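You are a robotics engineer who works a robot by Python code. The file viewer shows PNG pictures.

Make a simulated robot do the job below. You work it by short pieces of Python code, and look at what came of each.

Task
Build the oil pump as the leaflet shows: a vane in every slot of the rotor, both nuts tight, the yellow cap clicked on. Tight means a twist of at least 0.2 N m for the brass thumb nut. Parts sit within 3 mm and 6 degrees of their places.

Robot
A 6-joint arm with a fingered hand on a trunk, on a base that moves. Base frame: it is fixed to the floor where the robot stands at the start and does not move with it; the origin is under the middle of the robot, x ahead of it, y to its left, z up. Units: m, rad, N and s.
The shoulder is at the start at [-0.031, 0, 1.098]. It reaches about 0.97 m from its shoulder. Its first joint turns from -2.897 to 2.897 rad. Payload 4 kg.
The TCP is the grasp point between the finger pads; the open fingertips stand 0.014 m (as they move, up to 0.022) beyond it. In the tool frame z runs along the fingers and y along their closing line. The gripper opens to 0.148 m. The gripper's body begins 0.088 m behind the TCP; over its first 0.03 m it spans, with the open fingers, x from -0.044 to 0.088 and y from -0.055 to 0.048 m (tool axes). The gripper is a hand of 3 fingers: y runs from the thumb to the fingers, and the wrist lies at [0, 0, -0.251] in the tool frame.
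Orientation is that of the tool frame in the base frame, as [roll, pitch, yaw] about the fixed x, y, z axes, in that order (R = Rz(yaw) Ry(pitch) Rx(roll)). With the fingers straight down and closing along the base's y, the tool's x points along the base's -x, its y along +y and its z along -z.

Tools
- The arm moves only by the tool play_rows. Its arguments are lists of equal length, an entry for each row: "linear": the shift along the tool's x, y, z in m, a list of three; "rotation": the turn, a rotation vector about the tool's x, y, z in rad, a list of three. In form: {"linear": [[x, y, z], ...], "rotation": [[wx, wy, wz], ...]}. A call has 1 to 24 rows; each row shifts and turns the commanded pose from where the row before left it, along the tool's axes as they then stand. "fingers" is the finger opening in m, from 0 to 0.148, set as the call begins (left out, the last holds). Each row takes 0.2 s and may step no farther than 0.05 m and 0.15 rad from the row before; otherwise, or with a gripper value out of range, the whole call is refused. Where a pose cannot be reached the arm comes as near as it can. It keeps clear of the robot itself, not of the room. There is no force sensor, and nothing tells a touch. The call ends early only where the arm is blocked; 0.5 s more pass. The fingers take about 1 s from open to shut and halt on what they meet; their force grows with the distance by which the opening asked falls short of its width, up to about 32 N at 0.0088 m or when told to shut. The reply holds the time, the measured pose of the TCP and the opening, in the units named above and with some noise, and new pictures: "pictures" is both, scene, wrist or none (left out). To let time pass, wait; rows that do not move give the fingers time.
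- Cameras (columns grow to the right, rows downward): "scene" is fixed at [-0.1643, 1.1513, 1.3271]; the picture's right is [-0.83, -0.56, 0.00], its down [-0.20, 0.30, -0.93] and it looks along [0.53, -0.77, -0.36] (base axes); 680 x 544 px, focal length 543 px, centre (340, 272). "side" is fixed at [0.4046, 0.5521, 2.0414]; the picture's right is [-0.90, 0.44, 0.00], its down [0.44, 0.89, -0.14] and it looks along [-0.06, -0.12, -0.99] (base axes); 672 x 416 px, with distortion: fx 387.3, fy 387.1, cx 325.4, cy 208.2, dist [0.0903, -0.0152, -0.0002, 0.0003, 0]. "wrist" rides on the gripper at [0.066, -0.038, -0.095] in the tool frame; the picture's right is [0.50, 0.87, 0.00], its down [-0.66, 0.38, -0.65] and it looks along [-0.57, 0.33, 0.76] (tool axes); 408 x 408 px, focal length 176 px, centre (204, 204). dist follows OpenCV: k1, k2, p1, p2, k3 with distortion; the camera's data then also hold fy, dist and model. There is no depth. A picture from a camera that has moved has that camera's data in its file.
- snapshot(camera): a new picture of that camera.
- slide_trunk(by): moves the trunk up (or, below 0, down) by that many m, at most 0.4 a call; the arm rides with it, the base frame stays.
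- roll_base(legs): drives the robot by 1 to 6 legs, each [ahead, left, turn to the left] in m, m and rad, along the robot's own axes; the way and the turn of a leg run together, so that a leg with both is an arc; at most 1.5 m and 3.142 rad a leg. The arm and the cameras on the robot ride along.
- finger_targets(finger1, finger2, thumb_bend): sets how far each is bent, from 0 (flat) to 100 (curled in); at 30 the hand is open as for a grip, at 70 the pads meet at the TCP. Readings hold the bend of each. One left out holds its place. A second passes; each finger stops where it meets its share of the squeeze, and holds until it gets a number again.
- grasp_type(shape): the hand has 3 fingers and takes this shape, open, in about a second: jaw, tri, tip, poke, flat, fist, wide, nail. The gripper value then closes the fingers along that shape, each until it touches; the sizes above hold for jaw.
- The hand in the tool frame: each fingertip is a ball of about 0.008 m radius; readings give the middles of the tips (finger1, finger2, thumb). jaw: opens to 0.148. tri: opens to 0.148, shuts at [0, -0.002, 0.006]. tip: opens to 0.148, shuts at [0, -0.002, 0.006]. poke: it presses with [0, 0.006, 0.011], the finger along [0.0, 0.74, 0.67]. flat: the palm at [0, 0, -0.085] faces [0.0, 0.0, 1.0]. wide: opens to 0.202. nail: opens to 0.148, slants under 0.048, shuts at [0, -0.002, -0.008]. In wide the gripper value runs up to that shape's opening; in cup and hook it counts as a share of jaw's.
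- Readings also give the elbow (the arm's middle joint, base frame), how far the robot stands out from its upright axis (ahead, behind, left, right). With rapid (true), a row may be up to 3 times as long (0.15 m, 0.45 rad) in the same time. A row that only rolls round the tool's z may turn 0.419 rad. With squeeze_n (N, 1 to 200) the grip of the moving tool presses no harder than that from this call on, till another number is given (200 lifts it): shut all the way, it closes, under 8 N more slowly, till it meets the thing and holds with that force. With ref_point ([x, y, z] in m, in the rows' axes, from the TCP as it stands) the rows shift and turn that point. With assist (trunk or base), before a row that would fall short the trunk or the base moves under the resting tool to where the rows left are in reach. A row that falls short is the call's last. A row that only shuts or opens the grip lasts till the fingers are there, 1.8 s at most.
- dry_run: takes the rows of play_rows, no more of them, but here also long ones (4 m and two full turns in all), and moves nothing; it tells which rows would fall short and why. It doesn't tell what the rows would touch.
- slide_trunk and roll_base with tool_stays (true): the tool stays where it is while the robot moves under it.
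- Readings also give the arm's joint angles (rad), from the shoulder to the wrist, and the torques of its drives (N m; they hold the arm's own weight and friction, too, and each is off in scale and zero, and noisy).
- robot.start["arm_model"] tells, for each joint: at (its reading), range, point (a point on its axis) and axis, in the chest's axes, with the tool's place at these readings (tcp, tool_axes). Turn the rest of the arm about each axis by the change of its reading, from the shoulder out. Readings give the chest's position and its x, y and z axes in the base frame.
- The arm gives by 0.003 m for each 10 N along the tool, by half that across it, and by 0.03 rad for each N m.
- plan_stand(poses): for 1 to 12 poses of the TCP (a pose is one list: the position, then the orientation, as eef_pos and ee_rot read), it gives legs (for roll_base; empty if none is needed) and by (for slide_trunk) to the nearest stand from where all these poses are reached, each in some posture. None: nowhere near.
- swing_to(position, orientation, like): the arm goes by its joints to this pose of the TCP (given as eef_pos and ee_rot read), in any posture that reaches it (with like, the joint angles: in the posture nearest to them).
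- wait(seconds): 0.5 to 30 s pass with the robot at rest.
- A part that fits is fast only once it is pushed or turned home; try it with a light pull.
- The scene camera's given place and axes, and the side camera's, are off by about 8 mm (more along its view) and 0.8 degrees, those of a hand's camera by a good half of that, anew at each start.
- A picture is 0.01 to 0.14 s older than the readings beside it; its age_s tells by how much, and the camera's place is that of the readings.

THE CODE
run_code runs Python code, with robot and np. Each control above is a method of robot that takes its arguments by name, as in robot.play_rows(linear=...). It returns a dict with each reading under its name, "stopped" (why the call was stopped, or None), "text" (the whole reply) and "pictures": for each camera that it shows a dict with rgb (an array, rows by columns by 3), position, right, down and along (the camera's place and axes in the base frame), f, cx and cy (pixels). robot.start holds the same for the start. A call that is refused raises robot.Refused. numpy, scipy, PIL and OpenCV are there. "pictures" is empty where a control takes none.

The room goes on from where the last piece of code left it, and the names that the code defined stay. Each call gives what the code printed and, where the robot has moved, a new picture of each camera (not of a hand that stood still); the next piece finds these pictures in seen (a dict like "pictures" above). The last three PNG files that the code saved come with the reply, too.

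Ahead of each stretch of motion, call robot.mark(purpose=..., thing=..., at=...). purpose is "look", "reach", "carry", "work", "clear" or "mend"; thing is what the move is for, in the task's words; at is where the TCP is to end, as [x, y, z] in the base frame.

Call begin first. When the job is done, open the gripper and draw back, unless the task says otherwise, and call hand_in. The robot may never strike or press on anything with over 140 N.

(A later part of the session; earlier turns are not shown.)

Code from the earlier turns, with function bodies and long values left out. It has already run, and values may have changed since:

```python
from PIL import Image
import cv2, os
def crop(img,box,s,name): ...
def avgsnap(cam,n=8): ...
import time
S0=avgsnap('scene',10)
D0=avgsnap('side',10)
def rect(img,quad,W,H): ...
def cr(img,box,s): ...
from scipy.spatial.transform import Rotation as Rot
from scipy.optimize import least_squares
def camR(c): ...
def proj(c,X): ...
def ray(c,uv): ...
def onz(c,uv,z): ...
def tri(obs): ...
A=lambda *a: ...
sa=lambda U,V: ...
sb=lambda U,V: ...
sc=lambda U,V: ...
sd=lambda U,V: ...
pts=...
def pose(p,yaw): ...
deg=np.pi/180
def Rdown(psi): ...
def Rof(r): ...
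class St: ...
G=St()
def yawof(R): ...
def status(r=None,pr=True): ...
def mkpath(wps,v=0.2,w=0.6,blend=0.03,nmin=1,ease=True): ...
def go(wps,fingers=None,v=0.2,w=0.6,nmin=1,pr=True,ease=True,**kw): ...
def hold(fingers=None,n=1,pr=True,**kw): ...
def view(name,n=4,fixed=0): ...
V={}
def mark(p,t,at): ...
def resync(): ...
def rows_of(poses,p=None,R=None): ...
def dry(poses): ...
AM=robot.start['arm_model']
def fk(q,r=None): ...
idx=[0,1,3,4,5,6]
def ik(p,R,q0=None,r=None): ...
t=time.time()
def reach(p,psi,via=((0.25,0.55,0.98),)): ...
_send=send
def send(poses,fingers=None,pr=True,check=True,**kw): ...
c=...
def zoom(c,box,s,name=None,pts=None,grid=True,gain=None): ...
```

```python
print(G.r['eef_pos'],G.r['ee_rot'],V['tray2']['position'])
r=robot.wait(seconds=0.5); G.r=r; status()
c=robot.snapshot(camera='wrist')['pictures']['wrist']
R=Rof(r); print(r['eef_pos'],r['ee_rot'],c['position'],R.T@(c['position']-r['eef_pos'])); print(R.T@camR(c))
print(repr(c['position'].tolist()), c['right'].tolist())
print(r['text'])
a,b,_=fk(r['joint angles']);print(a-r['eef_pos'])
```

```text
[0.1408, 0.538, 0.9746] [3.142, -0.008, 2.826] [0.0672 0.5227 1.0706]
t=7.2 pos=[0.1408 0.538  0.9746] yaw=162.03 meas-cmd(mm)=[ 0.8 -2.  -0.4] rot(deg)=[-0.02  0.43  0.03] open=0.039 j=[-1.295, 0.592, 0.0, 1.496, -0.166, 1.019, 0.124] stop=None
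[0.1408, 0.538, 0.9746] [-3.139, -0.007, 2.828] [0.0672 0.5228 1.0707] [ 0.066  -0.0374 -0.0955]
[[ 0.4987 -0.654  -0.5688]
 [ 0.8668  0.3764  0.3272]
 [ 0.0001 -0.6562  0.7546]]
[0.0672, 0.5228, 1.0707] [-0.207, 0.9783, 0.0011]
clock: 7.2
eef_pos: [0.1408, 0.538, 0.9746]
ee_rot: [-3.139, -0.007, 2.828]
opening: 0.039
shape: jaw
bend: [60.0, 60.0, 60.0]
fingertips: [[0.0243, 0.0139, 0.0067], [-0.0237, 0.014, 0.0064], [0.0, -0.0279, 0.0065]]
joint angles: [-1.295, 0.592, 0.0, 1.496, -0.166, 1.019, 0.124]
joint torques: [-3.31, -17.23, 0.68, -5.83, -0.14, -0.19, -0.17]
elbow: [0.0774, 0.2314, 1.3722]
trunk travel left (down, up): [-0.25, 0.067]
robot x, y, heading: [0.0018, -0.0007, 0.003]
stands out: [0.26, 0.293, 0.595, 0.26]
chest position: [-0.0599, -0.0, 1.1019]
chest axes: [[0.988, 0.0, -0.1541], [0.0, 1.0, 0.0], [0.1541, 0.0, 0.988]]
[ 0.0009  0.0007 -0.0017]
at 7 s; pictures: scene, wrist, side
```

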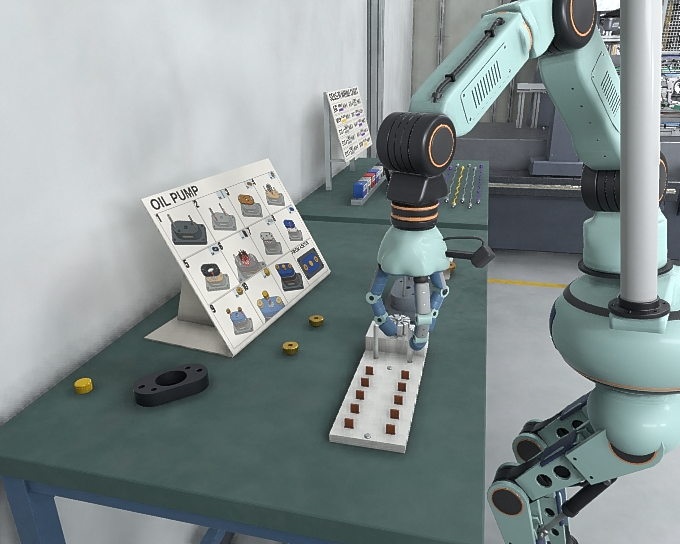

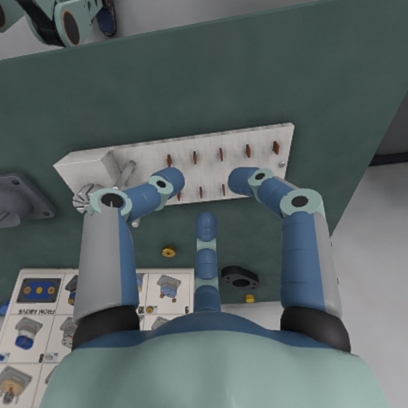

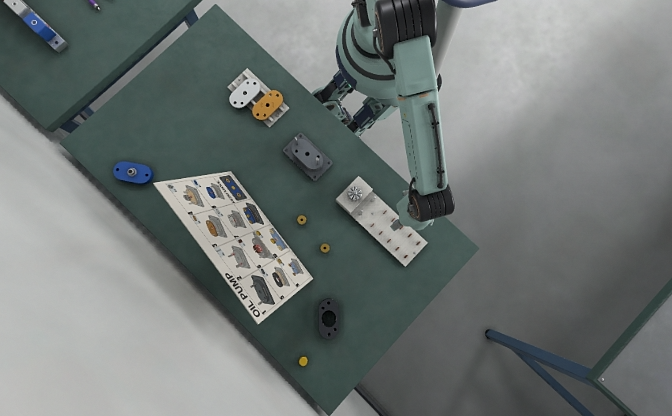

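```python
pitch=np.arctan2(0.654,0.7565)
rt=A(0.5,np.sqrt(3)/2,0); h=A(np.sqrt(3)/2,-0.5,0)
al=-h*np.sin(pitch)+A(0,0,1)*np.cos(pitch); dn=np.cross(al,rt)
Rm0=np.array([rt,dn,al]).T; pm0=A(0.066,-0.038,-0.095); print(Rm0)
def toolpose(c):
    R=camR(c)@Rm0.T; return c['position']-R@pm0,R
def now():
    return toolpose(robot.snapshot(camera='wrist')['pictures']['wrist'])
for n in V:
    p_,R_=toolpose(V[n]); print(n,p_,Rot.from_matrix(R_).as_euler('xyz'),V[n]['r']['eef_pos'],V[n]['r']['ee_rot'])
def sync():
    G.p,G.R=now()
def st():
    p_,R_=now(); e=(p_-G.p)*1000; er=Rot.from_matrix(R_@G.R.T).as_rotvec()/deg
    print(f"  cam-tool {p_} yaw {yawof(R_)/deg:.2f} tilt {(R_[:2,2]/deg).round(2)} true-cmd mm {e.round(2)} deg {er.round(2)} tips {G.r['fingertips']} tq {G.r['joint torques']}")
    return e
sync()
go([((0.1866,0.4451,0.968),150*deg)]); st()
c=view('aboveB',4,4)
zoom(c,(0,0,408,408),2.6,'a.png')
```

```text
[[ 0.5    -0.6551 -0.5664]
 [ 0.866   0.3782  0.327 ]
 [ 0.     -0.654   0.7565]]
start [-0.0594  0.6888  0.9883] [ 3.1412 -0.0001  3.1413] [-0.0598, 0.6878, 0.987] [3.141, 0.0, -3.141]
tray1 [0.0106 0.6197 0.9852] [-3.1403  0.0056  3.024 ] [0.0111, 0.6218, 0.9839] [3.141, 0.005, 3.023]
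tray2 [0.1413 0.5385 0.9752] [-3.1415 -0.0053  2.826 ] [0.1408, 0.538, 0.9746] [3.142, -0.008, 2.826]
t=8.7 pos=[0.1867 0.4458 0.9678] yaw=150.00 meas-cmd(mm)=[ 0.1  0.7 -0.2] rot(deg)=[ 0.08 -0.05  0.  ] open=0.039 j=[-1.157, 0.414, 0.0, 1.798, -0.183, 0.876, 0.223] stop=None
  cam-tool [0.1866 0.4449 0.9683] yaw 149.99 tilt [-0.09  0.07] true-cmd mm [ 0.02 -0.19  0.29] deg [ 0.07  0.09 -0.01] tips [[0.0243, 0.0139, 0.0067], [-0.0237, 0.014, 0.0064], [0.0, -0.0279, 0.0065]] tq [-2.38, -14.98, 0.67, -4.85, -0.04, -0.23, -0.12]
at 9 s; pictures: scene, wrist, side, a.png
```

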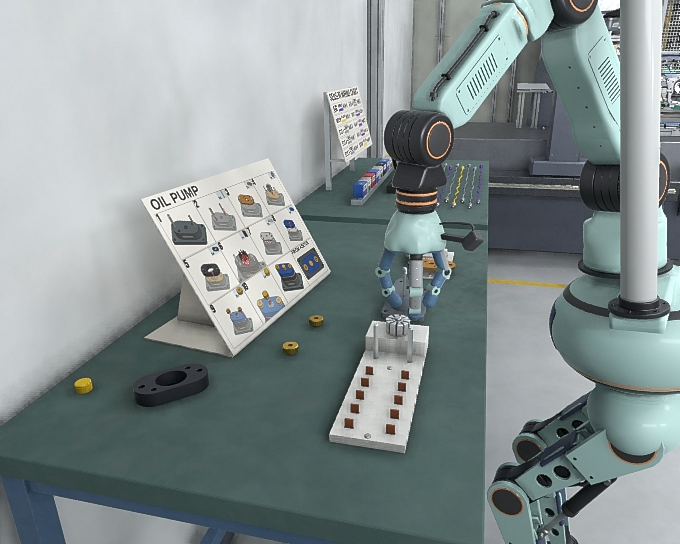

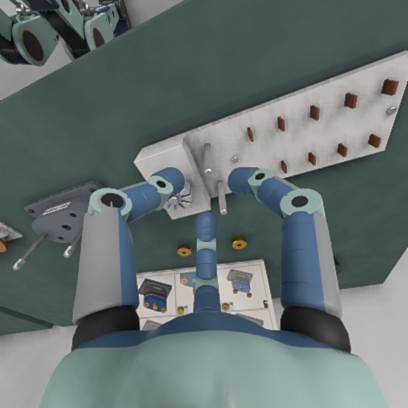

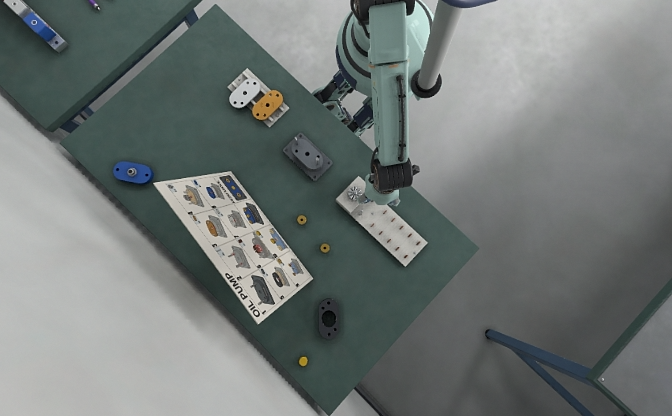

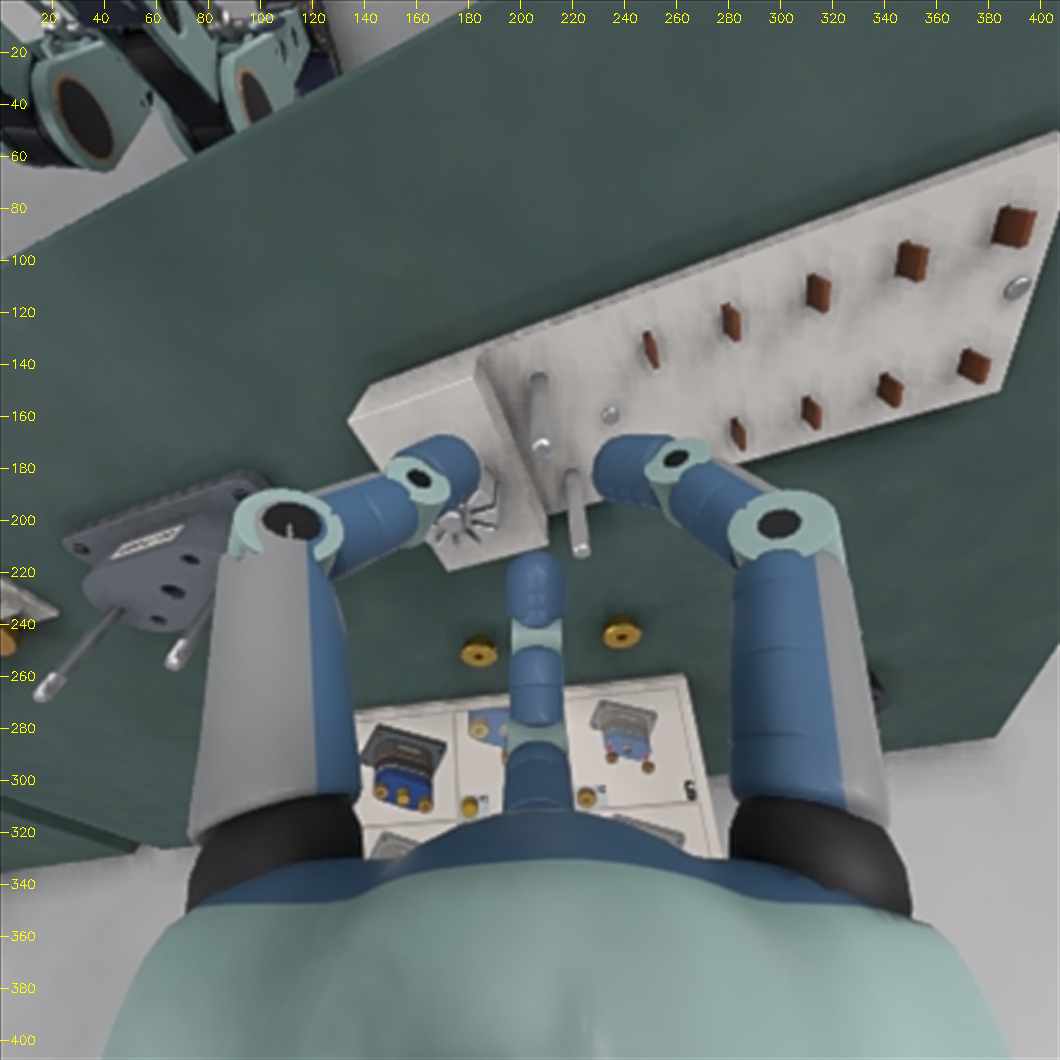

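```python
def adj(c,d):
    """apply a 6-dof correction (camera frame: shift, rotvec)"""
    R=camR(c); R2=R@Rot.from_rotvec(d[3:6]).as_matrix()
    o={k:v for k,v in c.items()}; o['position']=c['position']+R@d[:3]; o['right'],o['down'],o['along']=R2.T
    return o
q=lambda U,Vv:A(U/2.6,Vv/2.6)
t2=lambda U,Vv:A(40+U/5,110+Vv/5)
OB={k:[('S',a),('D',b)] for k,(a,b) in pts.items()}
def add(k,v,uv): OB.setdefault(k,[]).append((v,uv))
for k,uv in dict(blk2=(347,421),blk1=(448,571),blk3=(548,546),blk4=(475,374),tray1=(1000,392),nut1=(479,656),nut2=(622,636),dowB=(542,447),dowA=(581,549),scr1=(610,414),scr2=(1017,288),leafBL=(684,674),tabFL=(997,736),bore=(173,592),dh_near=(190,559),dh_far=(158,620),bolt3=(82,549),stud_far_top=(42,693),stud_near_top=(173,662)).items(): add(k,'aboveB',q(*uv))
for k,uv in dict(blk2=(63,277),blk4=(302,251),tray2=(1272,77),scr2=(1208,271),nut2=(643,718),dowA=(476,573)).items(): add(k,'tray2',t2(*uv))
for k,uv in dict(leafBL=(504,699),leafBR=(54,700),bolt2=(40,474),bolt1=(120,556),cap=(650,779)).items(): add(k,'tray2',q(*uv))
for k,uv in dict(tray2=(505,490),tray1=(502,604),scr2=(491,558),tabNL=(750,345),cap=(469,797)).items(): add(k,'tray1',q(*uv))
for k,uv in dict(tray2=(353,517),tray1=(358,621),scr2=(342,578),scr1=(81,547),nut2=(128,680),tabNL=(560,414),tabFL=(463,809)).items(): add(k,'start',q(*uv))
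add('scr1','S',sd(347,664));add('scr2','S',sd(238,1004));add('scr1','D',sb(646,341));add('scr2','D',sb(941,617))
add('blk3','S',sd(229,507));add('blk4','S',sd(530,536));add('blk3','D',sb(497,333));add('blk4','D',sb(652,167))
add('tabNL','D',A(479,250));add('tabFL','D',A(331,415.5))
names=list(OB)
def getcam(v,x):
    if v=='S': return adj(S0,x[6:12])
    if v=='D': return adj(D0,x[12:18])
    return adj(V[v],x[:6])
X0=np.array([tri([(getcam(v,np.zeros(18)),uv) for v,uv in OB[k]])[0] for k in names])
def res(x):
    cams={v:getcam(v,x) for v in ['S','D']+list(V)}
    o=[]
    for i,k in enumerate(names):
        for v,uv in OB[k]: o.append((proj(cams[v],x[18+3*i:21+3*i])[0]-uv)/0.4)
    o.append(x[:18]/np.r_[[0.003]*3,[0.006]*3,[0.007]*3,[0.01]*3,[0.007]*3,[0.01]*3])
    return np.concatenate(o)
s=least_squares(res,np.r_[np.zeros(18),X0.ravel()],loss='soft_l1',x_scale=0.001)
x=s.x; print(x[:18].reshape(3,6)); cov=np.linalg.inv(s.jac.T@s.jac); print(np.sqrt(np.diag(cov))[:18].reshape(3,6))
T1={}
for i,k in enumerate(names):
    T1[k]=x[18+3*i:21+3*i]; print(k,T1[k],[(v,(proj(getcam(v,x),T1[k])[0]-uv).round(1).tolist()) for v,uv in OB[k]])
CAL=x[:18].copy()
```

```text
[[ 0.0004 -0.0049 -0.0029 -0.0044  0.001   0.0007]
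 [-0.0161  0.0172  0.0014  0.0033  0.0018  0.0214]
 [-0.0056  0.0035 -0.0129 -0.0008 -0.0001  0.0044]]
[[0.0019 0.0044 0.0044 0.0042 0.0029 0.003 ]
 [0.0054 0.0056 0.0047 0.0027 0.0037 0.0045]
 [0.0066 0.0052 0.0083 0.004  0.005  0.0037]]
bore [0.3133 0.2304 0.8784] [('S', [-0.7, -0.1]), ('D', [0.2, -0.0]), ('aboveB', [-0.1, -0.2])]
dh_near [0.2871 0.253  0.8773] [('S', [0.1, -0.0]), ('D', [-0.1, 0.1]), ('aboveB', [0.0, 0.0])]
dh_far [0.3403 0.2073 0.8784] [('S', [0.1, -0.2]), ('D', [-0.1, 0.2]), ('aboveB', [0.0, -0.1])]
stud_near_top [0.2982 0.2729 0.9373] [('S', [0.3, 0.6]), ('D', [-0.1, -0.1]), ('aboveB', [0.1, 0.3])]
stud_far_top [0.3279 0.1882 0.9365] [('S', [0.2, 0.7]), ('D', [-0.1, 0.1]), ('aboveB', [-0.0, 0.2])]
bolt1 [0.3242 0.3003 0.8502] [('S', [0.3, -0.2]), ('D', [-0.2, 0.0]), ('tray2', [0.2, -0.0])]
bolt2 [0.263  0.2784 0.8494] [('S', [0.2, -0.1]), ('D', [-0.1, -0.1]), ('tray2', [0.1, 0.0])]
bolt3 [0.3045 0.1606 0.8502] [('S', [-0.1, 0.0]), ('D', [-0.0, 0.2]), ('aboveB', [-0.1, -0.0])]
bronze_c [0.3541 0.0237 0.8582] [('S', [-0.1, 0.0]), ('D', [0.1, -0.1])]
bronze_h [0.312  0.0084 0.8582] [('S', [-0.1, 0.0]), ('D', [0.0, -0.1])]
steel_c [ 0.4021 -0.0442  0.8584] [('S', [-0.1, 0.0]), ('D', [0.0, -0.1])]
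steel_h [ 0.3596 -0.0596  0.8585] [('S', [-0.1, 0.0]), ('D', [0.1, -0.1])]
rotor [0.2401 0.4105 0.9024] [('S', [-0.2, 0.0]), ('D', [0.1, -0.3])]
tray1 [0.2008 0.6766 0.8489] [('S', [-0.3, 0.1]), ('D', [-0.1, -0.1]), ('aboveB', [0.2, -0.2]), ('tray1', [-0.4, 0.1]), ('start', [-0.3, -0.2])]
tray2 [0.1037 0.6426 0.8477] [('S', [0.1, 0.8]), ('D', [-0.1, 0.0]), ('tray2', [-0.1, -0.7]), ('tray1', [0.1, 3.4]), ('start', [-1.6, 3.2])]
blk1 [0.2985 0.3974 0.8758] [('S', [-0.2, -0.1]), ('D', [0.1, -0.1]), ('aboveB', [-0.0, -0.1])]
blk2 [0.2022 0.3635 0.8757] [('S', [-0.0, -0.1]), ('D', [-0.0, 0.1]), ('aboveB', [-0.2, -0.1]), ('tray2', [0.1, 0.0])]
dowA [0.2489 0.4689 0.9109] [('S', [0.3, 0.1]), ('D', [-0.2, 0.5]), ('aboveB', [0.1, 0.5]), ('tray2', [-0.1, -0.3])]
dowB [0.1947 0.45   0.9112] [('S', [-0.1, -0.0]), ('D', [0.1, 0.1]), ('aboveB', [-0.1, -0.0])]
nut1 [0.4202 0.4049 0.8529] [('S', [0.0, 0.1]), ('D', [-0.0, -0.1]), ('aboveB', [0.1, 0.1])]
nut2 [0.3953 0.5157 0.8522] [('S', [-0.0, 0.2]), ('D', [0.1, 0.1]), ('aboveB', [-0.0, 0.2]), ('tray2', [0.0, -1.1]), ('start', [-0.3, 0.8])]
cap [0.5998 0.7818 0.8514] [('S', [-0.1, 0.1]), ('D', [0.1, -0.2]), ('tray2', [-0.1, -0.1]), ('tray1', [-0.0, 0.3])]
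ring_h1 [0.4982 0.7476 0.8593] [('S', [0.1, 0.0]), ('D', [-0.0, 0.1])]
ring_h2 [0.4594 0.6667 0.8592] [('S', [0.0, -0.0]), ('D', [-0.0, 0.1])]
ring_d1 [0.4754 0.7431 0.8598] [('S', [0.1, 0.0]), ('D', [-0.0, 0.1])]
ring_d2 [0.4804 0.6725 0.8596] [('S', [0.1, -0.0]), ('D', [-0.0, 0.1])]
v_a [0.1868 0.6487 0.8613] [('S', [0.0, -0.0]), ('D', [-0.0, 0.0])]
v_b [0.1333 0.6297 0.8608] [('S', [-0.1, 0.0]), ('D', [0.1, -0.2])]
v_c [0.2326 0.5184 0.8618] [('S', [-0.1, 0.0]), ('D', [0.0, -0.1])]
v_d [0.1791 0.4994 0.8615] [('S', [-0.1, 0.0]), ('D', [0.1, -0.3])]
leafTL [0.6187 0.6124 1.1078] [('S', [-0.1, -0.0]), ('D', [0.0, -0.1])]
leafTR [0.7022 0.1925 1.1083] [('S', [-0.1, 0.0]), ('D', [0.0, -0.1])]
leafBR [0.552  0.1637 0.8448] [('S', [0.1, 0.0]), ('D', [-0.1, 0.2]), ('tray2', [-0.1, 0.0])]
leafBL [0.4694 0.5832 0.8389] [('S', [0.1, -0.4]), ('D', [-0.4, 0.2]), ('aboveB', [0.1, -0.1]), ('tray2', [0.2, -1.2])]
blk3 [0.2772 0.4556 0.8763] [('aboveB', [0.1, -0.6]), ('S', [-0.0, -0.5]), ('D', [-0.4, 0.3])]
blk4 [0.1807 0.4225 0.8767] [('aboveB', [-0.2, 0.2]), ('tray2', [0.1, -1.1]), ('S', [-0.2, -0.3]), ('D', [0.4, 0.5])]
scr1 [0.2138 0.4864 0.8492] [('aboveB', [0.1, 1.0]), ('start', [-0.0, -0.5]), ('S', [0.1, 0.1]), ('D', [0.3, -0.1])]
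scr2 [0.1549 0.6525 0.849 ] [('aboveB', [0.0, 0.2]), ('tray2', [-0.2, 0.2]), ('tray1', [0.4, -0.2]), ('start', [0.3, -0.4]), ('S', [0.2, -0.2]), ('D', [0.4, -0.1])]
tabFL [0.5959 0.9502 0.8364] [('aboveB', [0.2, -0.2]), ('start', [0.2, 0.2]), ('D', [-0.7, -0.2])]
tabNL [-0.0315  0.7271  0.8342] [('tray1', [-0.2, 0.4]), ('start', [0.6, -0.2]), ('D', [0.1, -1.9])]
at 9 s; pictures: none, as the robot has not moved
```

```python
def sph_outline(c,C,r,n=36):
    d=C-c['position'];L=np.linalg.norm(d);d=d/L
    a=np.cross(d,[0.3,0.2,1]);a/=np.linalg.norm(a);b=np.cross(d,a)
    t=np.linspace(0,2*np.pi,n,endpoint=False)
    rr=r*np.sqrt(1-(r/L)**2);cc=C-d*r*r/L
    return cc+rr*(np.outer(np.cos(t),a)+np.outer(np.sin(t),b))
def tipsw(c):
    p_,R_=toolpose(c); return np.array(c['r']['fingertips'])@R_.T+p_
def tipov(c,cam,r=0.008): return np.vstack([proj(cam,sph_outline(cam,t_,r)) for t_ in tipsw(c)])
c=V['aboveB']
o1=zoom(c,(140,155,280,255),7,pts=[(tipov(c,c),(255,0,0)),(tipov(c,adj(c,CAL[:6])),(0,255,0))])
c=V['start']
o2=np.hstack([zoom(c,b,7,pts=[(tipov(c,c),(255,0,0)),(tipov(c,adj(c,CAL[:6])),(0,255,0))]) for b in [(60,120,120,180),(187,235,227,295),(295,120,355,180)]])
Image.fromarray(o1).save('a.png');Image.fromarray(o2).save('b.png')
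o=[]
for n,b in [('start',(415,395,475,455)),('start',(570,450,630,510)),('tray2',(375,300,435,360))]:
    c=V[n];o.append(zoom(c['S'],b,7,pts=[(tipov(c,S0),(255,0,0)),(tipov(c,adj(S0,CAL[6:12])),(0,255,0))]))
Image.fromarray(np.hstack(o)).save('c.png')
```

```text
at 9 s; pictures: a.png, b.png, c.png
```

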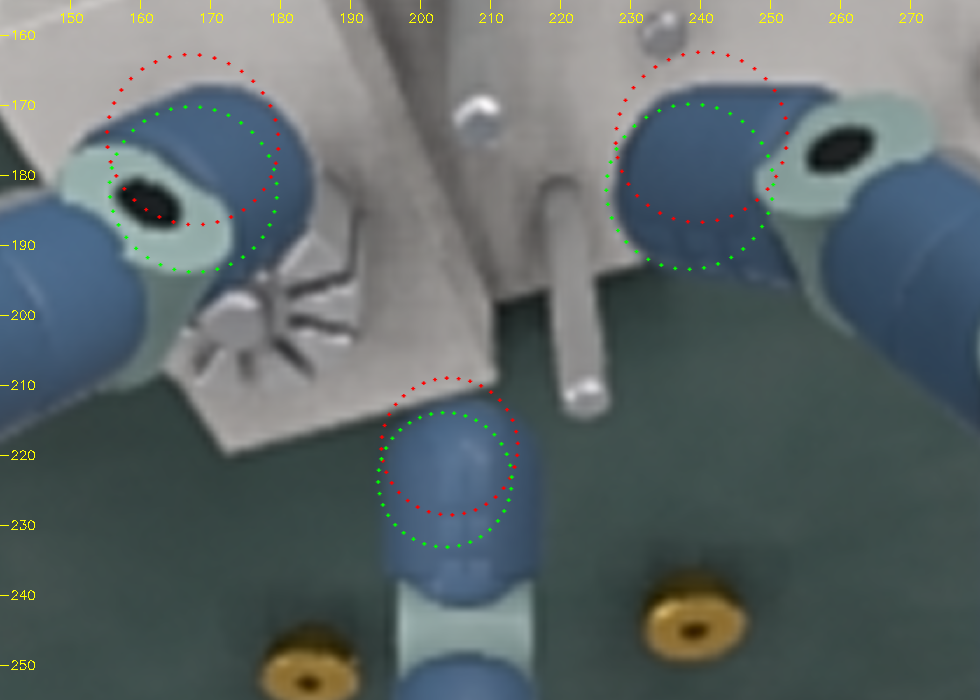

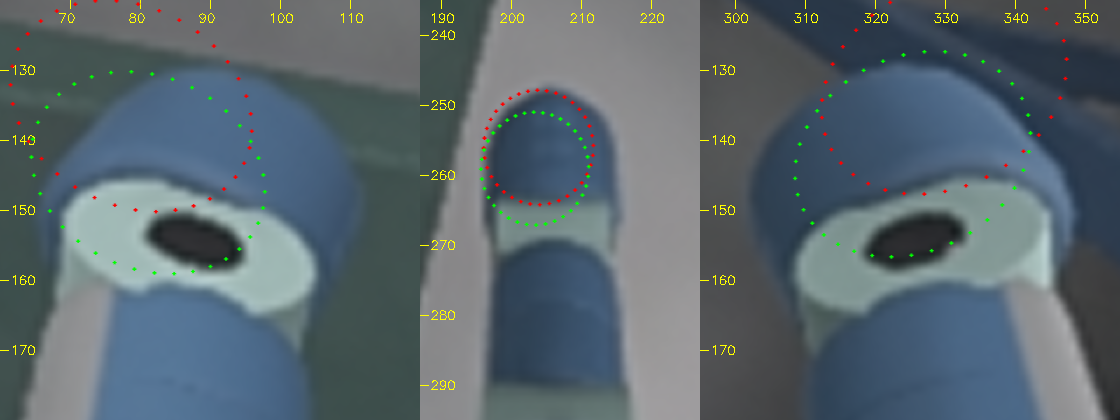

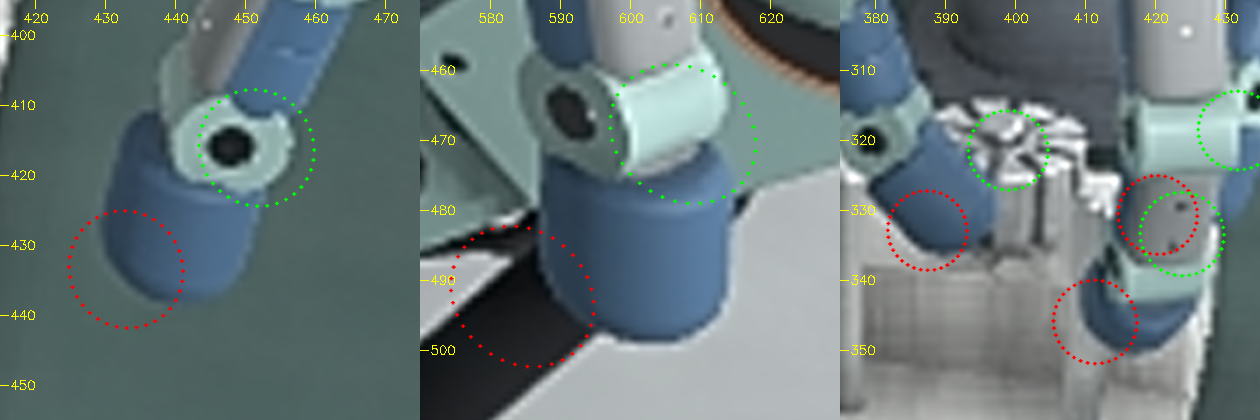

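```python
def blob(c,uv,rad,dark=True,it=3):
    img=c['f32'].mean(2); u,v=uv
    for _ in range(it):
        x0,x1,y0,y1=int(u-rad-2),int(u+rad+3),int(v-rad-2),int(v+rad+3)
        Y,X=np.mgrid[y0:y1,x0:x1]+0.5; g=img[y0:y1,x0:x1]*(1 if dark else -1)
        rx,ry=(rad,rad)
        m=((X-u)/rx)**2+((Y-v)/ry)**2<=1
        lo=np.percentile(g[m],3); hi=np.percentile(g[m],75)
        w=np.clip((lo+0.65*(hi-lo)-g)/(0.45*(hi-lo)),0,1)*m
        n,lab=cv2.connectedComponents((w>0).astype(np.uint8))
        k=np.argmin(np.where(w>0,(X-u)**2+(Y-v)**2,1e9)); w=w*(lab==lab.ravel()[k])
        u,v=(w*X).sum()/w.sum(),(w*Y).sum()/w.sum()
    return A(u,v)
zoom(V['aboveB']['S'],(365,215,490,330),8,'a.png')
DISC=[('start','S','f2','m',(462.2,387.6),5),('start','S','f2','d',(447.8,416),5),('start','S','f1','m',(584.9,427.1),6),('start','S','f1','d',(591.6,465.8),5),
('tray1','S','f2','m',(433.8,343.5),5),('tray1','S','f2','d',(441.8,369),4),('tray1','S','f1','m',(508.2,369.5),5),('tray1','S','f1','d',(499.3,391.7),4),
('tray2','S','f2','m',(371.6,298),4),('tray2','S','f2','d',(379.4,320),3.5),('tray2','S','th','m',(445.1,292.1),4),('tray2','S','th','d',(434.7,313.7),3.2),
('start','W','f1','m',(335.8,199.2),14),('start','W','f1','d',(325.4,153.8),9),
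('tray2','W','th','d',(161.2,184),7),('tray2','W','th','m',(112.4,200.4),13),('tray2','W','f1','m',(299.8,201.4),12),('tray2','W','f1','d',(260,176.2),7)]
D2=[]
for v,cm,f,j,uv,rad in DISC:
    b=blob(V[v]['S'] if cm=='S' else V[v],uv,rad); print(v,cm,f,j,uv,b.round(2)); D2.append((v,cm,f,j,b))
```

```text
start S f2 m (462.2, 387.6) [462.54 387.97]
start S f2 d (447.8, 416) [447.99 416.02]
start S f1 m (584.9, 427.1) [585.2  426.82]
start S f1 d (591.6, 465.8) [591.48 466.29]
tray1 S f2 m (433.8, 343.5) [433.95 343.56]
tray1 S f2 d (441.8, 369) [442.12 369.27]
tray1 S f1 m (508.2, 369.5) [507.81 370.1 ]
tray1 S f1 d (499.3, 391.7) [499.24 391.43]
tray2 S f2 m (371.6, 298) [371.61 298.13]
tray2 S f2 d (379.4, 320) [379.46 320.14]
tray2 S th m (445.1, 292.1) [445.07 292.13]
tray2 S th d (434.7, 313.7) [434.56 313.98]
start W f1 m (335.8, 199.2) [336.1  199.79]
start W f1 d (325.4, 153.8) [325.68 154.36]
tray2 W th d (161.2, 184) [161.33 184.17]
tray2 W th m (112.4, 200.4) [112.96 200.44]
tray2 W f1 m (299.8, 201.4) [299.7  201.55]
tray2 W f1 d (260, 176.2) [259.95 176.43]
at 9 s; pictures: a.png
```

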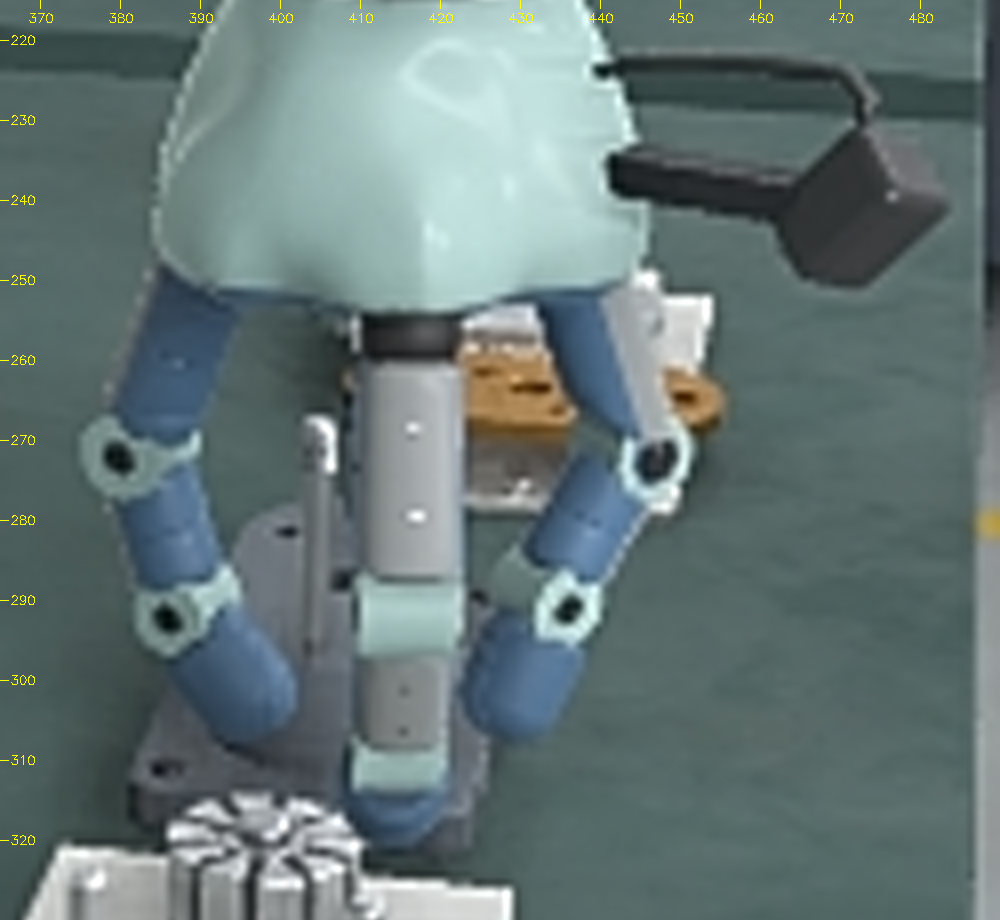

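```python
for v,cm,f,j,uv,rad in [('aboveB','S','f2','m',(379.8,272.3),3.5),('aboveB','S','f2','d',(386,292.3),3),('aboveB','S','th','m',(446.7,272.5),3.8),('aboveB','S','th','d',(436,291.2),3)]:
    D2.append((v,cm,f,j,blob(V[v]['S'],uv,rad)))
OB['tray2']=[o for o in OB['tray2'] if o[0] not in('tray1','start')]
ALPHA=dict(f1=30*deg,f2=150*deg,th=-90*deg)
cfg=lambda v:'open' if v=='start' else 'o40'
dkeys=sorted({(cfg(v),'th' if f=='th' else 'f',j) for v,cm,f,j,b in D2}); wkeys=[('f','m'),('f','d'),('th','m'),('th','d')]
vn=['start','tray1','tray2','aboveB']
def fit(posesig=(0.0002,0.0005),fsig=1e-4,ksig=1e-4):
    n0=18+2+6*len(vn); n1=n0+2*len(dkeys); n2=n1+4
    def cams(x):
        o={'S':adj(S0,x[6:12]),'D':adj(D0,x[12:18])};tp={}
        for i,v in enumerate(vn):
            c=adj(V[v],x[20+6*i:26+6*i]); tp[v]=toolpose(c); c=adj(c,x[:6]); c['f']=c['f']*(1+x[18]); c['dist']=[x[19],0,0,0,0]; o[v]=c
        return o,tp
    def res(x,pr=False):
        C,tp=cams(x);o=[]
        for i,k in enumerate(names):
            for v,uv in OB[k]: o.append((proj(C[v],x[n2+3*i:n2+3+3*i])[0]-uv)/0.4)
        for v,cm,f,j,b in D2:
            ff='th' if f=='th' else 'f'; i=dkeys.index((cfg(v),ff,j)); r_,z_=x[n0+2*i:n0+2*i+2]; w=x[n1+wkeys.index((ff,j))]
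            a=ALPHA[f];er=A(np.cos(a),np.sin(a),0);et=A(-np.sin(a),np.cos(a),0);p_,R_=tp[v];c=C['S'] if cm=='S' else C[v]
            sg=np.sign((R_@et)@(c['position']-p_)); e=proj(c,p_+R_@(er*r_+et*w*sg+A(0,0,z_)))[0]-b; o.append(e/0.25)
            if pr: print(v,cm,f,j,e.round(2))
        o.append(x[:18]/np.r_[[0.003]*3,[0.006]*3,[0.007]*3,[0.01]*3,[0.007]*3,[0.01]*3]); o.append([x[18]/fsig,x[19]/ksig])
        o.append(x[20:n0]/np.tile([posesig[0]]*3+[posesig[1]]*3,len(vn))); o.append((x[n1:n2]-0.009)/0.002)
        return np.concatenate(o)
    x0=np.r_[np.zeros(n0),np.ravel([(0.05,-0.04 if k[2]=='m' else -0.01) for k in dkeys]),[0.009]*4,X0.ravel()]
    s=least_squares(res,x0,loss='soft_l1',x_scale=0.001,max_nfev=60); x=s.x
    cov=np.linalg.inv(s.jac.T@s.jac); print('cost',s.cost); print(x[:18].reshape(3,6),x[18:20]); print(np.sqrt(np.diag(cov))[:18].reshape(3,6)); print(x[20:n0].reshape(-1,6))
    print({k:x[n0+2*i:n0+2*i+2] for i,k in enumerate(dkeys)},x[n1:n2])
    return x,cams(x)[0],{k:x[n2+3*i:n2+3+3*i] for i,k in enumerate(names)},res
x,C,T1,res=fit(); res(x,True)
for k in names: print(k,T1[k],[(v,(proj(C[v],T1[k])[0]-uv).round(1).tolist()) for v,uv in OB[k]])
CAL=x[:18].copy()
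_=fit(fsig=0.02,ksig=0.05)
_=fit(posesig=(0.0007,0.002))
```

```text
cost 61.34467078428199
[[-0.0018 -0.0053 -0.0123 -0.0013  0.0003 -0.0009]
 [-0.0058  0.0077  0.0091 -0.0004  0.0014  0.0172]
 [ 0.0005 -0.0007 -0.003   0.0021  0.0021  0.0023]] [-0. -0.]
[[0.0004 0.004  0.0046 0.0021 0.0021 0.0016]
 [0.0014 0.0056 0.0024 0.0017 0.0018 0.0021]
 [0.0049 0.0037 0.006  0.0033 0.0042 0.0018]]
[[ 0.     -0.0001 -0.0003 -0.     -0.     -0.0001]
 [-0.      0.0005  0.0007 -0.0003 -0.0001 -0.    ]
 [ 0.0001 -0.      0.0003  0.0005  0.0002  0.0001]
 [-0.0001 -0.     -0.0004 -0.      0.     -0.0001]]
{('o40', 'f', 'd'): array([ 0.0437, -0.0056]), ('o40', 'f', 'm'): array([ 0.055, -0.038]), ('o40', 'th', 'd'): array([ 0.0374, -0.0098]), ('o40', 'th', 'm'): array([ 0.0561, -0.0379]), ('open', 'f', 'd'): array([ 0.0785, -0.0118]), ('open', 'f', 'm'): array([ 0.0671, -0.0441])} [0.0092 0.0083 0.009  0.0081]
start S f2 m [-0.26 -0.14]
start S f2 d [-0.16 -0.02]
start S f1 m [ 0.01 -0.01]
start S f1 d [0.02 0.14]
tray1 S f2 m [0.54 0.16]
tray1 S f2 d [1.03 0.15]
tray1 S f1 m [ 0.08 -0.11]
tray1 S f1 d [-0.16 -0.39]
tray2 S f2 m [ 0.09 -0.13]
tray2 S f2 d [0.09 0.01]
tray2 S th m [0.25 0.2 ]
tray2 S th d [0.25 0.02]
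start W f1 m [-0.08 -0.  ]
start W f1 d [-0.05  0.25]
tray2 W th d [-0.01  0.02]
tray2 W th m [-0.02  0.06]
tray2 W f1 m [ 0.04 -0.1 ]
tray2 W f1 d [ 0.24 -0.28]
aboveB S f2 m [-0.33 -0.03]
aboveB S f2 d [-0.15 -0.04]
aboveB S th m [-0.09 -0.  ]
aboveB S th d [-0.21  0.02]
bore [0.3032 0.231  0.8877] [('S', [-0.7, -0.2]), ('D', [0.1, -0.0]), ('aboveB', [-0.1, -0.2])]
dh_near [0.2774 0.2533 0.8867] [('S', [0.1, -0.0]), ('D', [-0.1, 0.1]), ('aboveB', [0.0, -0.0])]
dh_far [0.3298 0.2083 0.8877] [('S', [0.1, -0.3]), ('D', [-0.1, 0.2]), ('aboveB', [0.1, -0.2])]
stud_near_top [0.2885 0.2731 0.9459] [('S', [0.3, 0.6]), ('D', [-0.1, -0.1]), ('aboveB', [0.1, 0.3])]
stud_far_top [0.3179 0.1896 0.9451] [('S', [0.2, 0.6]), ('D', [-0.1, 0.1]), ('aboveB', [-0.0, 0.2])]
bolt1 [0.3138 0.3    0.8599] [('S', [0.2, -0.2]), ('D', [-0.2, 0.1]), ('tray2', [0.2, -0.1])]
bolt2 [0.2536 0.2785 0.8594] [('S', [0.1, -0.1]), ('D', [-0.1, -0.0]), ('tray2', [0.1, 0.0])]
bolt3 [0.2946 0.1621 0.86  ] [('S', [-0.0, -0.1]), ('D', [-0.0, 0.1]), ('aboveB', [-0.0, -0.1])]
bronze_c [0.3438 0.0272 0.8672] [('S', [-0.1, 0.0]), ('D', [0.0, -0.1])]
bronze_h [0.3023 0.0121 0.8674] [('S', [-0.0, 0.0]), ('D', [0.0, -0.0])]
steel_c [ 0.3912 -0.0397  0.8671] [('S', [-0.0, 0.0]), ('D', [0.0, -0.0])]
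steel_h [ 0.3493 -0.0549  0.8675] [('S', [-0.0, 0.0]), ('D', [0.0, -0.0])]
rotor [0.2309 0.4084 0.9118] [('S', [-0.2, 0.0]), ('D', [0.1, -0.3])]
tray1 [0.1915 0.6701 0.8589] [('S', [-0.3, 0.4]), ('D', [-0.1, -0.1]), ('aboveB', [0.2, -0.2]), ('tray1', [-0.6, 0.2]), ('start', [-0.6, 0.0])]
tray2 [0.0965 0.6362 0.8596] [('S', [-0.2, -0.1]), ('D', [-0.1, -0.1]), ('tray2', [0.0, -0.2])]
blk1 [0.2882 0.3957 0.8853] [('S', [-0.2, -0.1]), ('D', [0.1, -0.1]), ('aboveB', [-0.1, -0.1])]
blk2 [0.1935 0.3624 0.8856] [('S', [-0.1, 0.0]), ('D', [0.1, 0.2]), ('aboveB', [-0.1, -0.0]), ('tray2', [-0.0, 0.0])]
dowA [0.2394 0.4662 0.9201] [('S', [0.3, 0.3]), ('D', [-0.1, 0.6]), ('aboveB', [0.2, 0.6]), ('tray2', [-0.3, -0.2])]
dowB [0.1859 0.4474 0.9208] [('S', [-0.0, 0.0]), ('D', [0.3, 0.1]), ('aboveB', [-0.1, 0.0])]
nut1 [0.4081 0.4031 0.8622] [('S', [0.0, 0.1]), ('D', [-0.0, -0.1]), ('aboveB', [0.0, 0.1])]
nut2 [0.3834 0.5122 0.8617] [('S', [0.0, 0.2]), ('D', [0.1, 0.1]), ('aboveB', [-0.1, 0.2]), ('tray2', [-0.0, -0.9]), ('start', [-0.1, 0.9])]
cap [0.5846 0.7745 0.8596] [('S', [-0.0, 0.1]), ('D', [-0.0, -0.2]), ('tray2', [-0.0, 0.0]), ('tray1', [-0.0, 0.3])]
ring_h1 [0.4844 0.7407 0.8683] [('S', [0.1, 0.0]), ('D', [-0.0, 0.2])]
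ring_h2 [0.4463 0.661  0.8683] [('S', [0.0, -0.0]), ('D', [-0.0, 0.1])]
ring_d1 [0.4619 0.7363 0.8689] [('S', [0.1, 0.0]), ('D', [-0.0, 0.2])]
ring_d2 [0.467  0.6668 0.8686] [('S', [0.1, -0.0]), ('D', [-0.0, 0.2])]
v_a [0.1779 0.6427 0.8716] [('S', [-0.0, 0.0]), ('D', [0.0, -0.0])]
v_b [0.1252 0.6238 0.8714] [('S', [-0.1, 0.0]), ('D', [0.1, -0.3])]
v_c [0.2232 0.5145 0.872 ] [('S', [-0.1, 0.0]), ('D', [0.1, -0.1])]
v_d [0.1705 0.4957 0.8719] [('S', [-0.2, 0.0]), ('D', [0.2, -0.3])]
leafTL [0.604  0.6082 1.1125] [('S', [-0.1, -0.0]), ('D', [0.0, -0.1])]
leafTR [0.6874 0.1945 1.1121] [('S', [-0.1, 0.0]), ('D', [0.0, -0.1])]
leafBR [0.5384 0.1656 0.8537] [('S', [0.1, -0.2]), ('D', [-0.1, 0.2]), ('tray2', [0.0, -0.1])]
leafBL [0.4563 0.5788 0.8481] [('S', [0.1, -0.4]), ('D', [-0.4, 0.2]), ('aboveB', [0.1, -0.0]), ('tray2', [0.2, -1.1])]
blk3 [0.2672 0.453  0.886 ] [('aboveB', [0.1, -0.5]), ('S', [-0.0, -0.5]), ('D', [-0.4, 0.3])]
blk4 [0.1722 0.4205 0.8869] [('aboveB', [-0.1, 0.3]), ('tray2', [-0.0, -1.1]), ('S', [-0.3, -0.1]), ('D', [0.6, 0.6])]
scr1 [0.2044 0.4831 0.8595] [('aboveB', [0.0, 0.9]), ('start', [0.0, -0.1]), ('S', [0.2, 0.2]), ('D', [0.4, -0.1])]
scr2 [0.1464 0.6464 0.8593] [('aboveB', [0.0, 0.2]), ('tray2', [-0.1, 0.1]), ('tray1', [0.2, -0.1]), ('start', [-0.1, -0.0]), ('S', [0.1, 0.1]), ('D', [0.4, -0.1])]
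tabFL [0.5803 0.9403 0.8447] [('aboveB', [0.2, -0.3]), ('start', [0.1, 0.2]), ('D', [-0.8, -0.2])]
tabNL [-0.0371  0.7209  0.8423] [('tray1', [-0.2, 0.1]), ('start', [0.6, 0.1]), ('D', [-0.0, -1.5])]
cost 58.11049794906451
[[-0.0016 -0.0045 -0.011   0.0003  0.0021 -0.002 ]
 [-0.0052  0.0077  0.0096  0.0005  0.001   0.0168]
 [ 0.0019 -0.0003 -0.0026  0.0023  0.0019  0.0011]] [-0.0108  0.0002]
[[0.0004 0.0038 0.0043 0.0022 0.0022 0.0016]
 [0.0014 0.0053 0.0023 0.0017 0.0018 0.002 ]
 [0.0051 0.0037 0.0056 0.0033 0.0042 0.0019]]
[[ 0.     -0.0001 -0.0003 -0.0001  0.0001 -0.0001]
 [-0.      0.0005  0.0008 -0.0003 -0.0002 -0.    ]
 [ 0.     -0.      0.0003  0.0006  0.0001  0.0001]
 [-0.0001 -0.     -0.0004 -0.0001  0.     -0.    ]]
{('o40', 'f', 'd'): array([ 0.0437, -0.0064]), ('o40', 'f', 'm'): array([ 0.0548, -0.0387]), ('o40', 'th', 'd'): array([ 0.0368, -0.0111]), ('o40', 'th', 'm'): array([ 0.0551, -0.0394]), ('open', 'f', 'd'): array([ 0.0783, -0.0126]), ('open', 'f', 'm'): array([ 0.0668, -0.0447])} [0.0089 0.008  0.0098 0.0085]
cost 50.3289941966395
[[-0.0015 -0.005  -0.0126 -0.0019 -0.0002 -0.0001]
 [-0.0064  0.0065  0.0082 -0.0013  0.0024  0.0173]
 [ 0.0015 -0.0007 -0.0037  0.0022  0.0015  0.0032]] [-0. -0.]
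[[0.0005 0.0041 0.0046 0.0026 0.0027 0.0028]
 [0.0021 0.0058 0.0029 0.0025 0.0028 0.0026]
 [0.0051 0.004  0.0062 0.0036 0.0043 0.0026]]
[[ 0.0001 -0.0003 -0.0003 -0.0007  0.     -0.0003]
 [ 0.      0.0005  0.0009 -0.0008 -0.0005 -0.0005]
 [-0.      0.0002  0.0002  0.0038  0.0006  0.0004]
 [-0.0002 -0.0003 -0.0008  0.0002  0.0005 -0.0002]]
{('o40', 'f', 'd'): array([ 0.0439, -0.0062]), ('o40', 'f', 'm'): array([ 0.0551, -0.0387]), ('o40', 'th', 'd'): array([ 0.0371, -0.0105]), ('o40', 'th', 'm'): array([ 0.0558, -0.0386]), ('open', 'f', 'd'): array([ 0.0785, -0.0124]), ('open', 'f', 'm'): array([ 0.0672, -0.0448])} [0.0091 0.0081 0.0092 0.0082]
at 9 s; pictures: none, as the robot has not moved
```

```python
def shiftz(cal,dz):
    """raise the whole reconstruction by dz (unobservable from the views alone)"""
    o=cal.copy(); o[:3]+=Rm0.T@A(0,0,-dz); o[6:9]+=camR(S0).T@A(0,0,dz); o[12:15]+=camR(D0).T@A(0,0,dz); return o
def ovl(cals):
    cols=[(255,0,0),(0,255,0),(255,255,0)]
    c=V['aboveB']
    zoom(c,(140,155,280,255),7,'a.png',pts=[(tipov(c,adj(c,k[:6])),col) for k,col in zip(cals,cols)])
    c=V['start']
    Image.fromarray(np.hstack([zoom(c,b,7,pts=[(tipov(c,adj(c,k[:6])),col) for k,col in zip(cals,cols)]) for b in [(60,120,120,180),(187,235,227,295),(295,120,355,180)]])).save('b.png')
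    o=[]
    for n,b in [('start',(415,395,475,455)),('start',(570,450,630,510)),('aboveB',(380,270,445,330))]:
        c=V[n];o.append(zoom(c['S'],b,7,pts=[(tipov(c,adj(S0,k[6:12])),col) for k,col in zip(cals,cols)]))
    Image.fromarray(np.hstack(o)).save('c.png')
ovl([CAL,shiftz(CAL,0.004)]); print(shiftz(CAL,0.004).reshape(3,6))
```

```text
[[-0.0018 -0.0027 -0.0154 -0.0013  0.0003 -0.0009]
 [-0.0058  0.004   0.0077 -0.0004  0.0014  0.0172]
 [ 0.0005 -0.0012 -0.0069  0.0021  0.0021  0.0023]]
at 9 s; pictures: a.png, b.png, c.png
```

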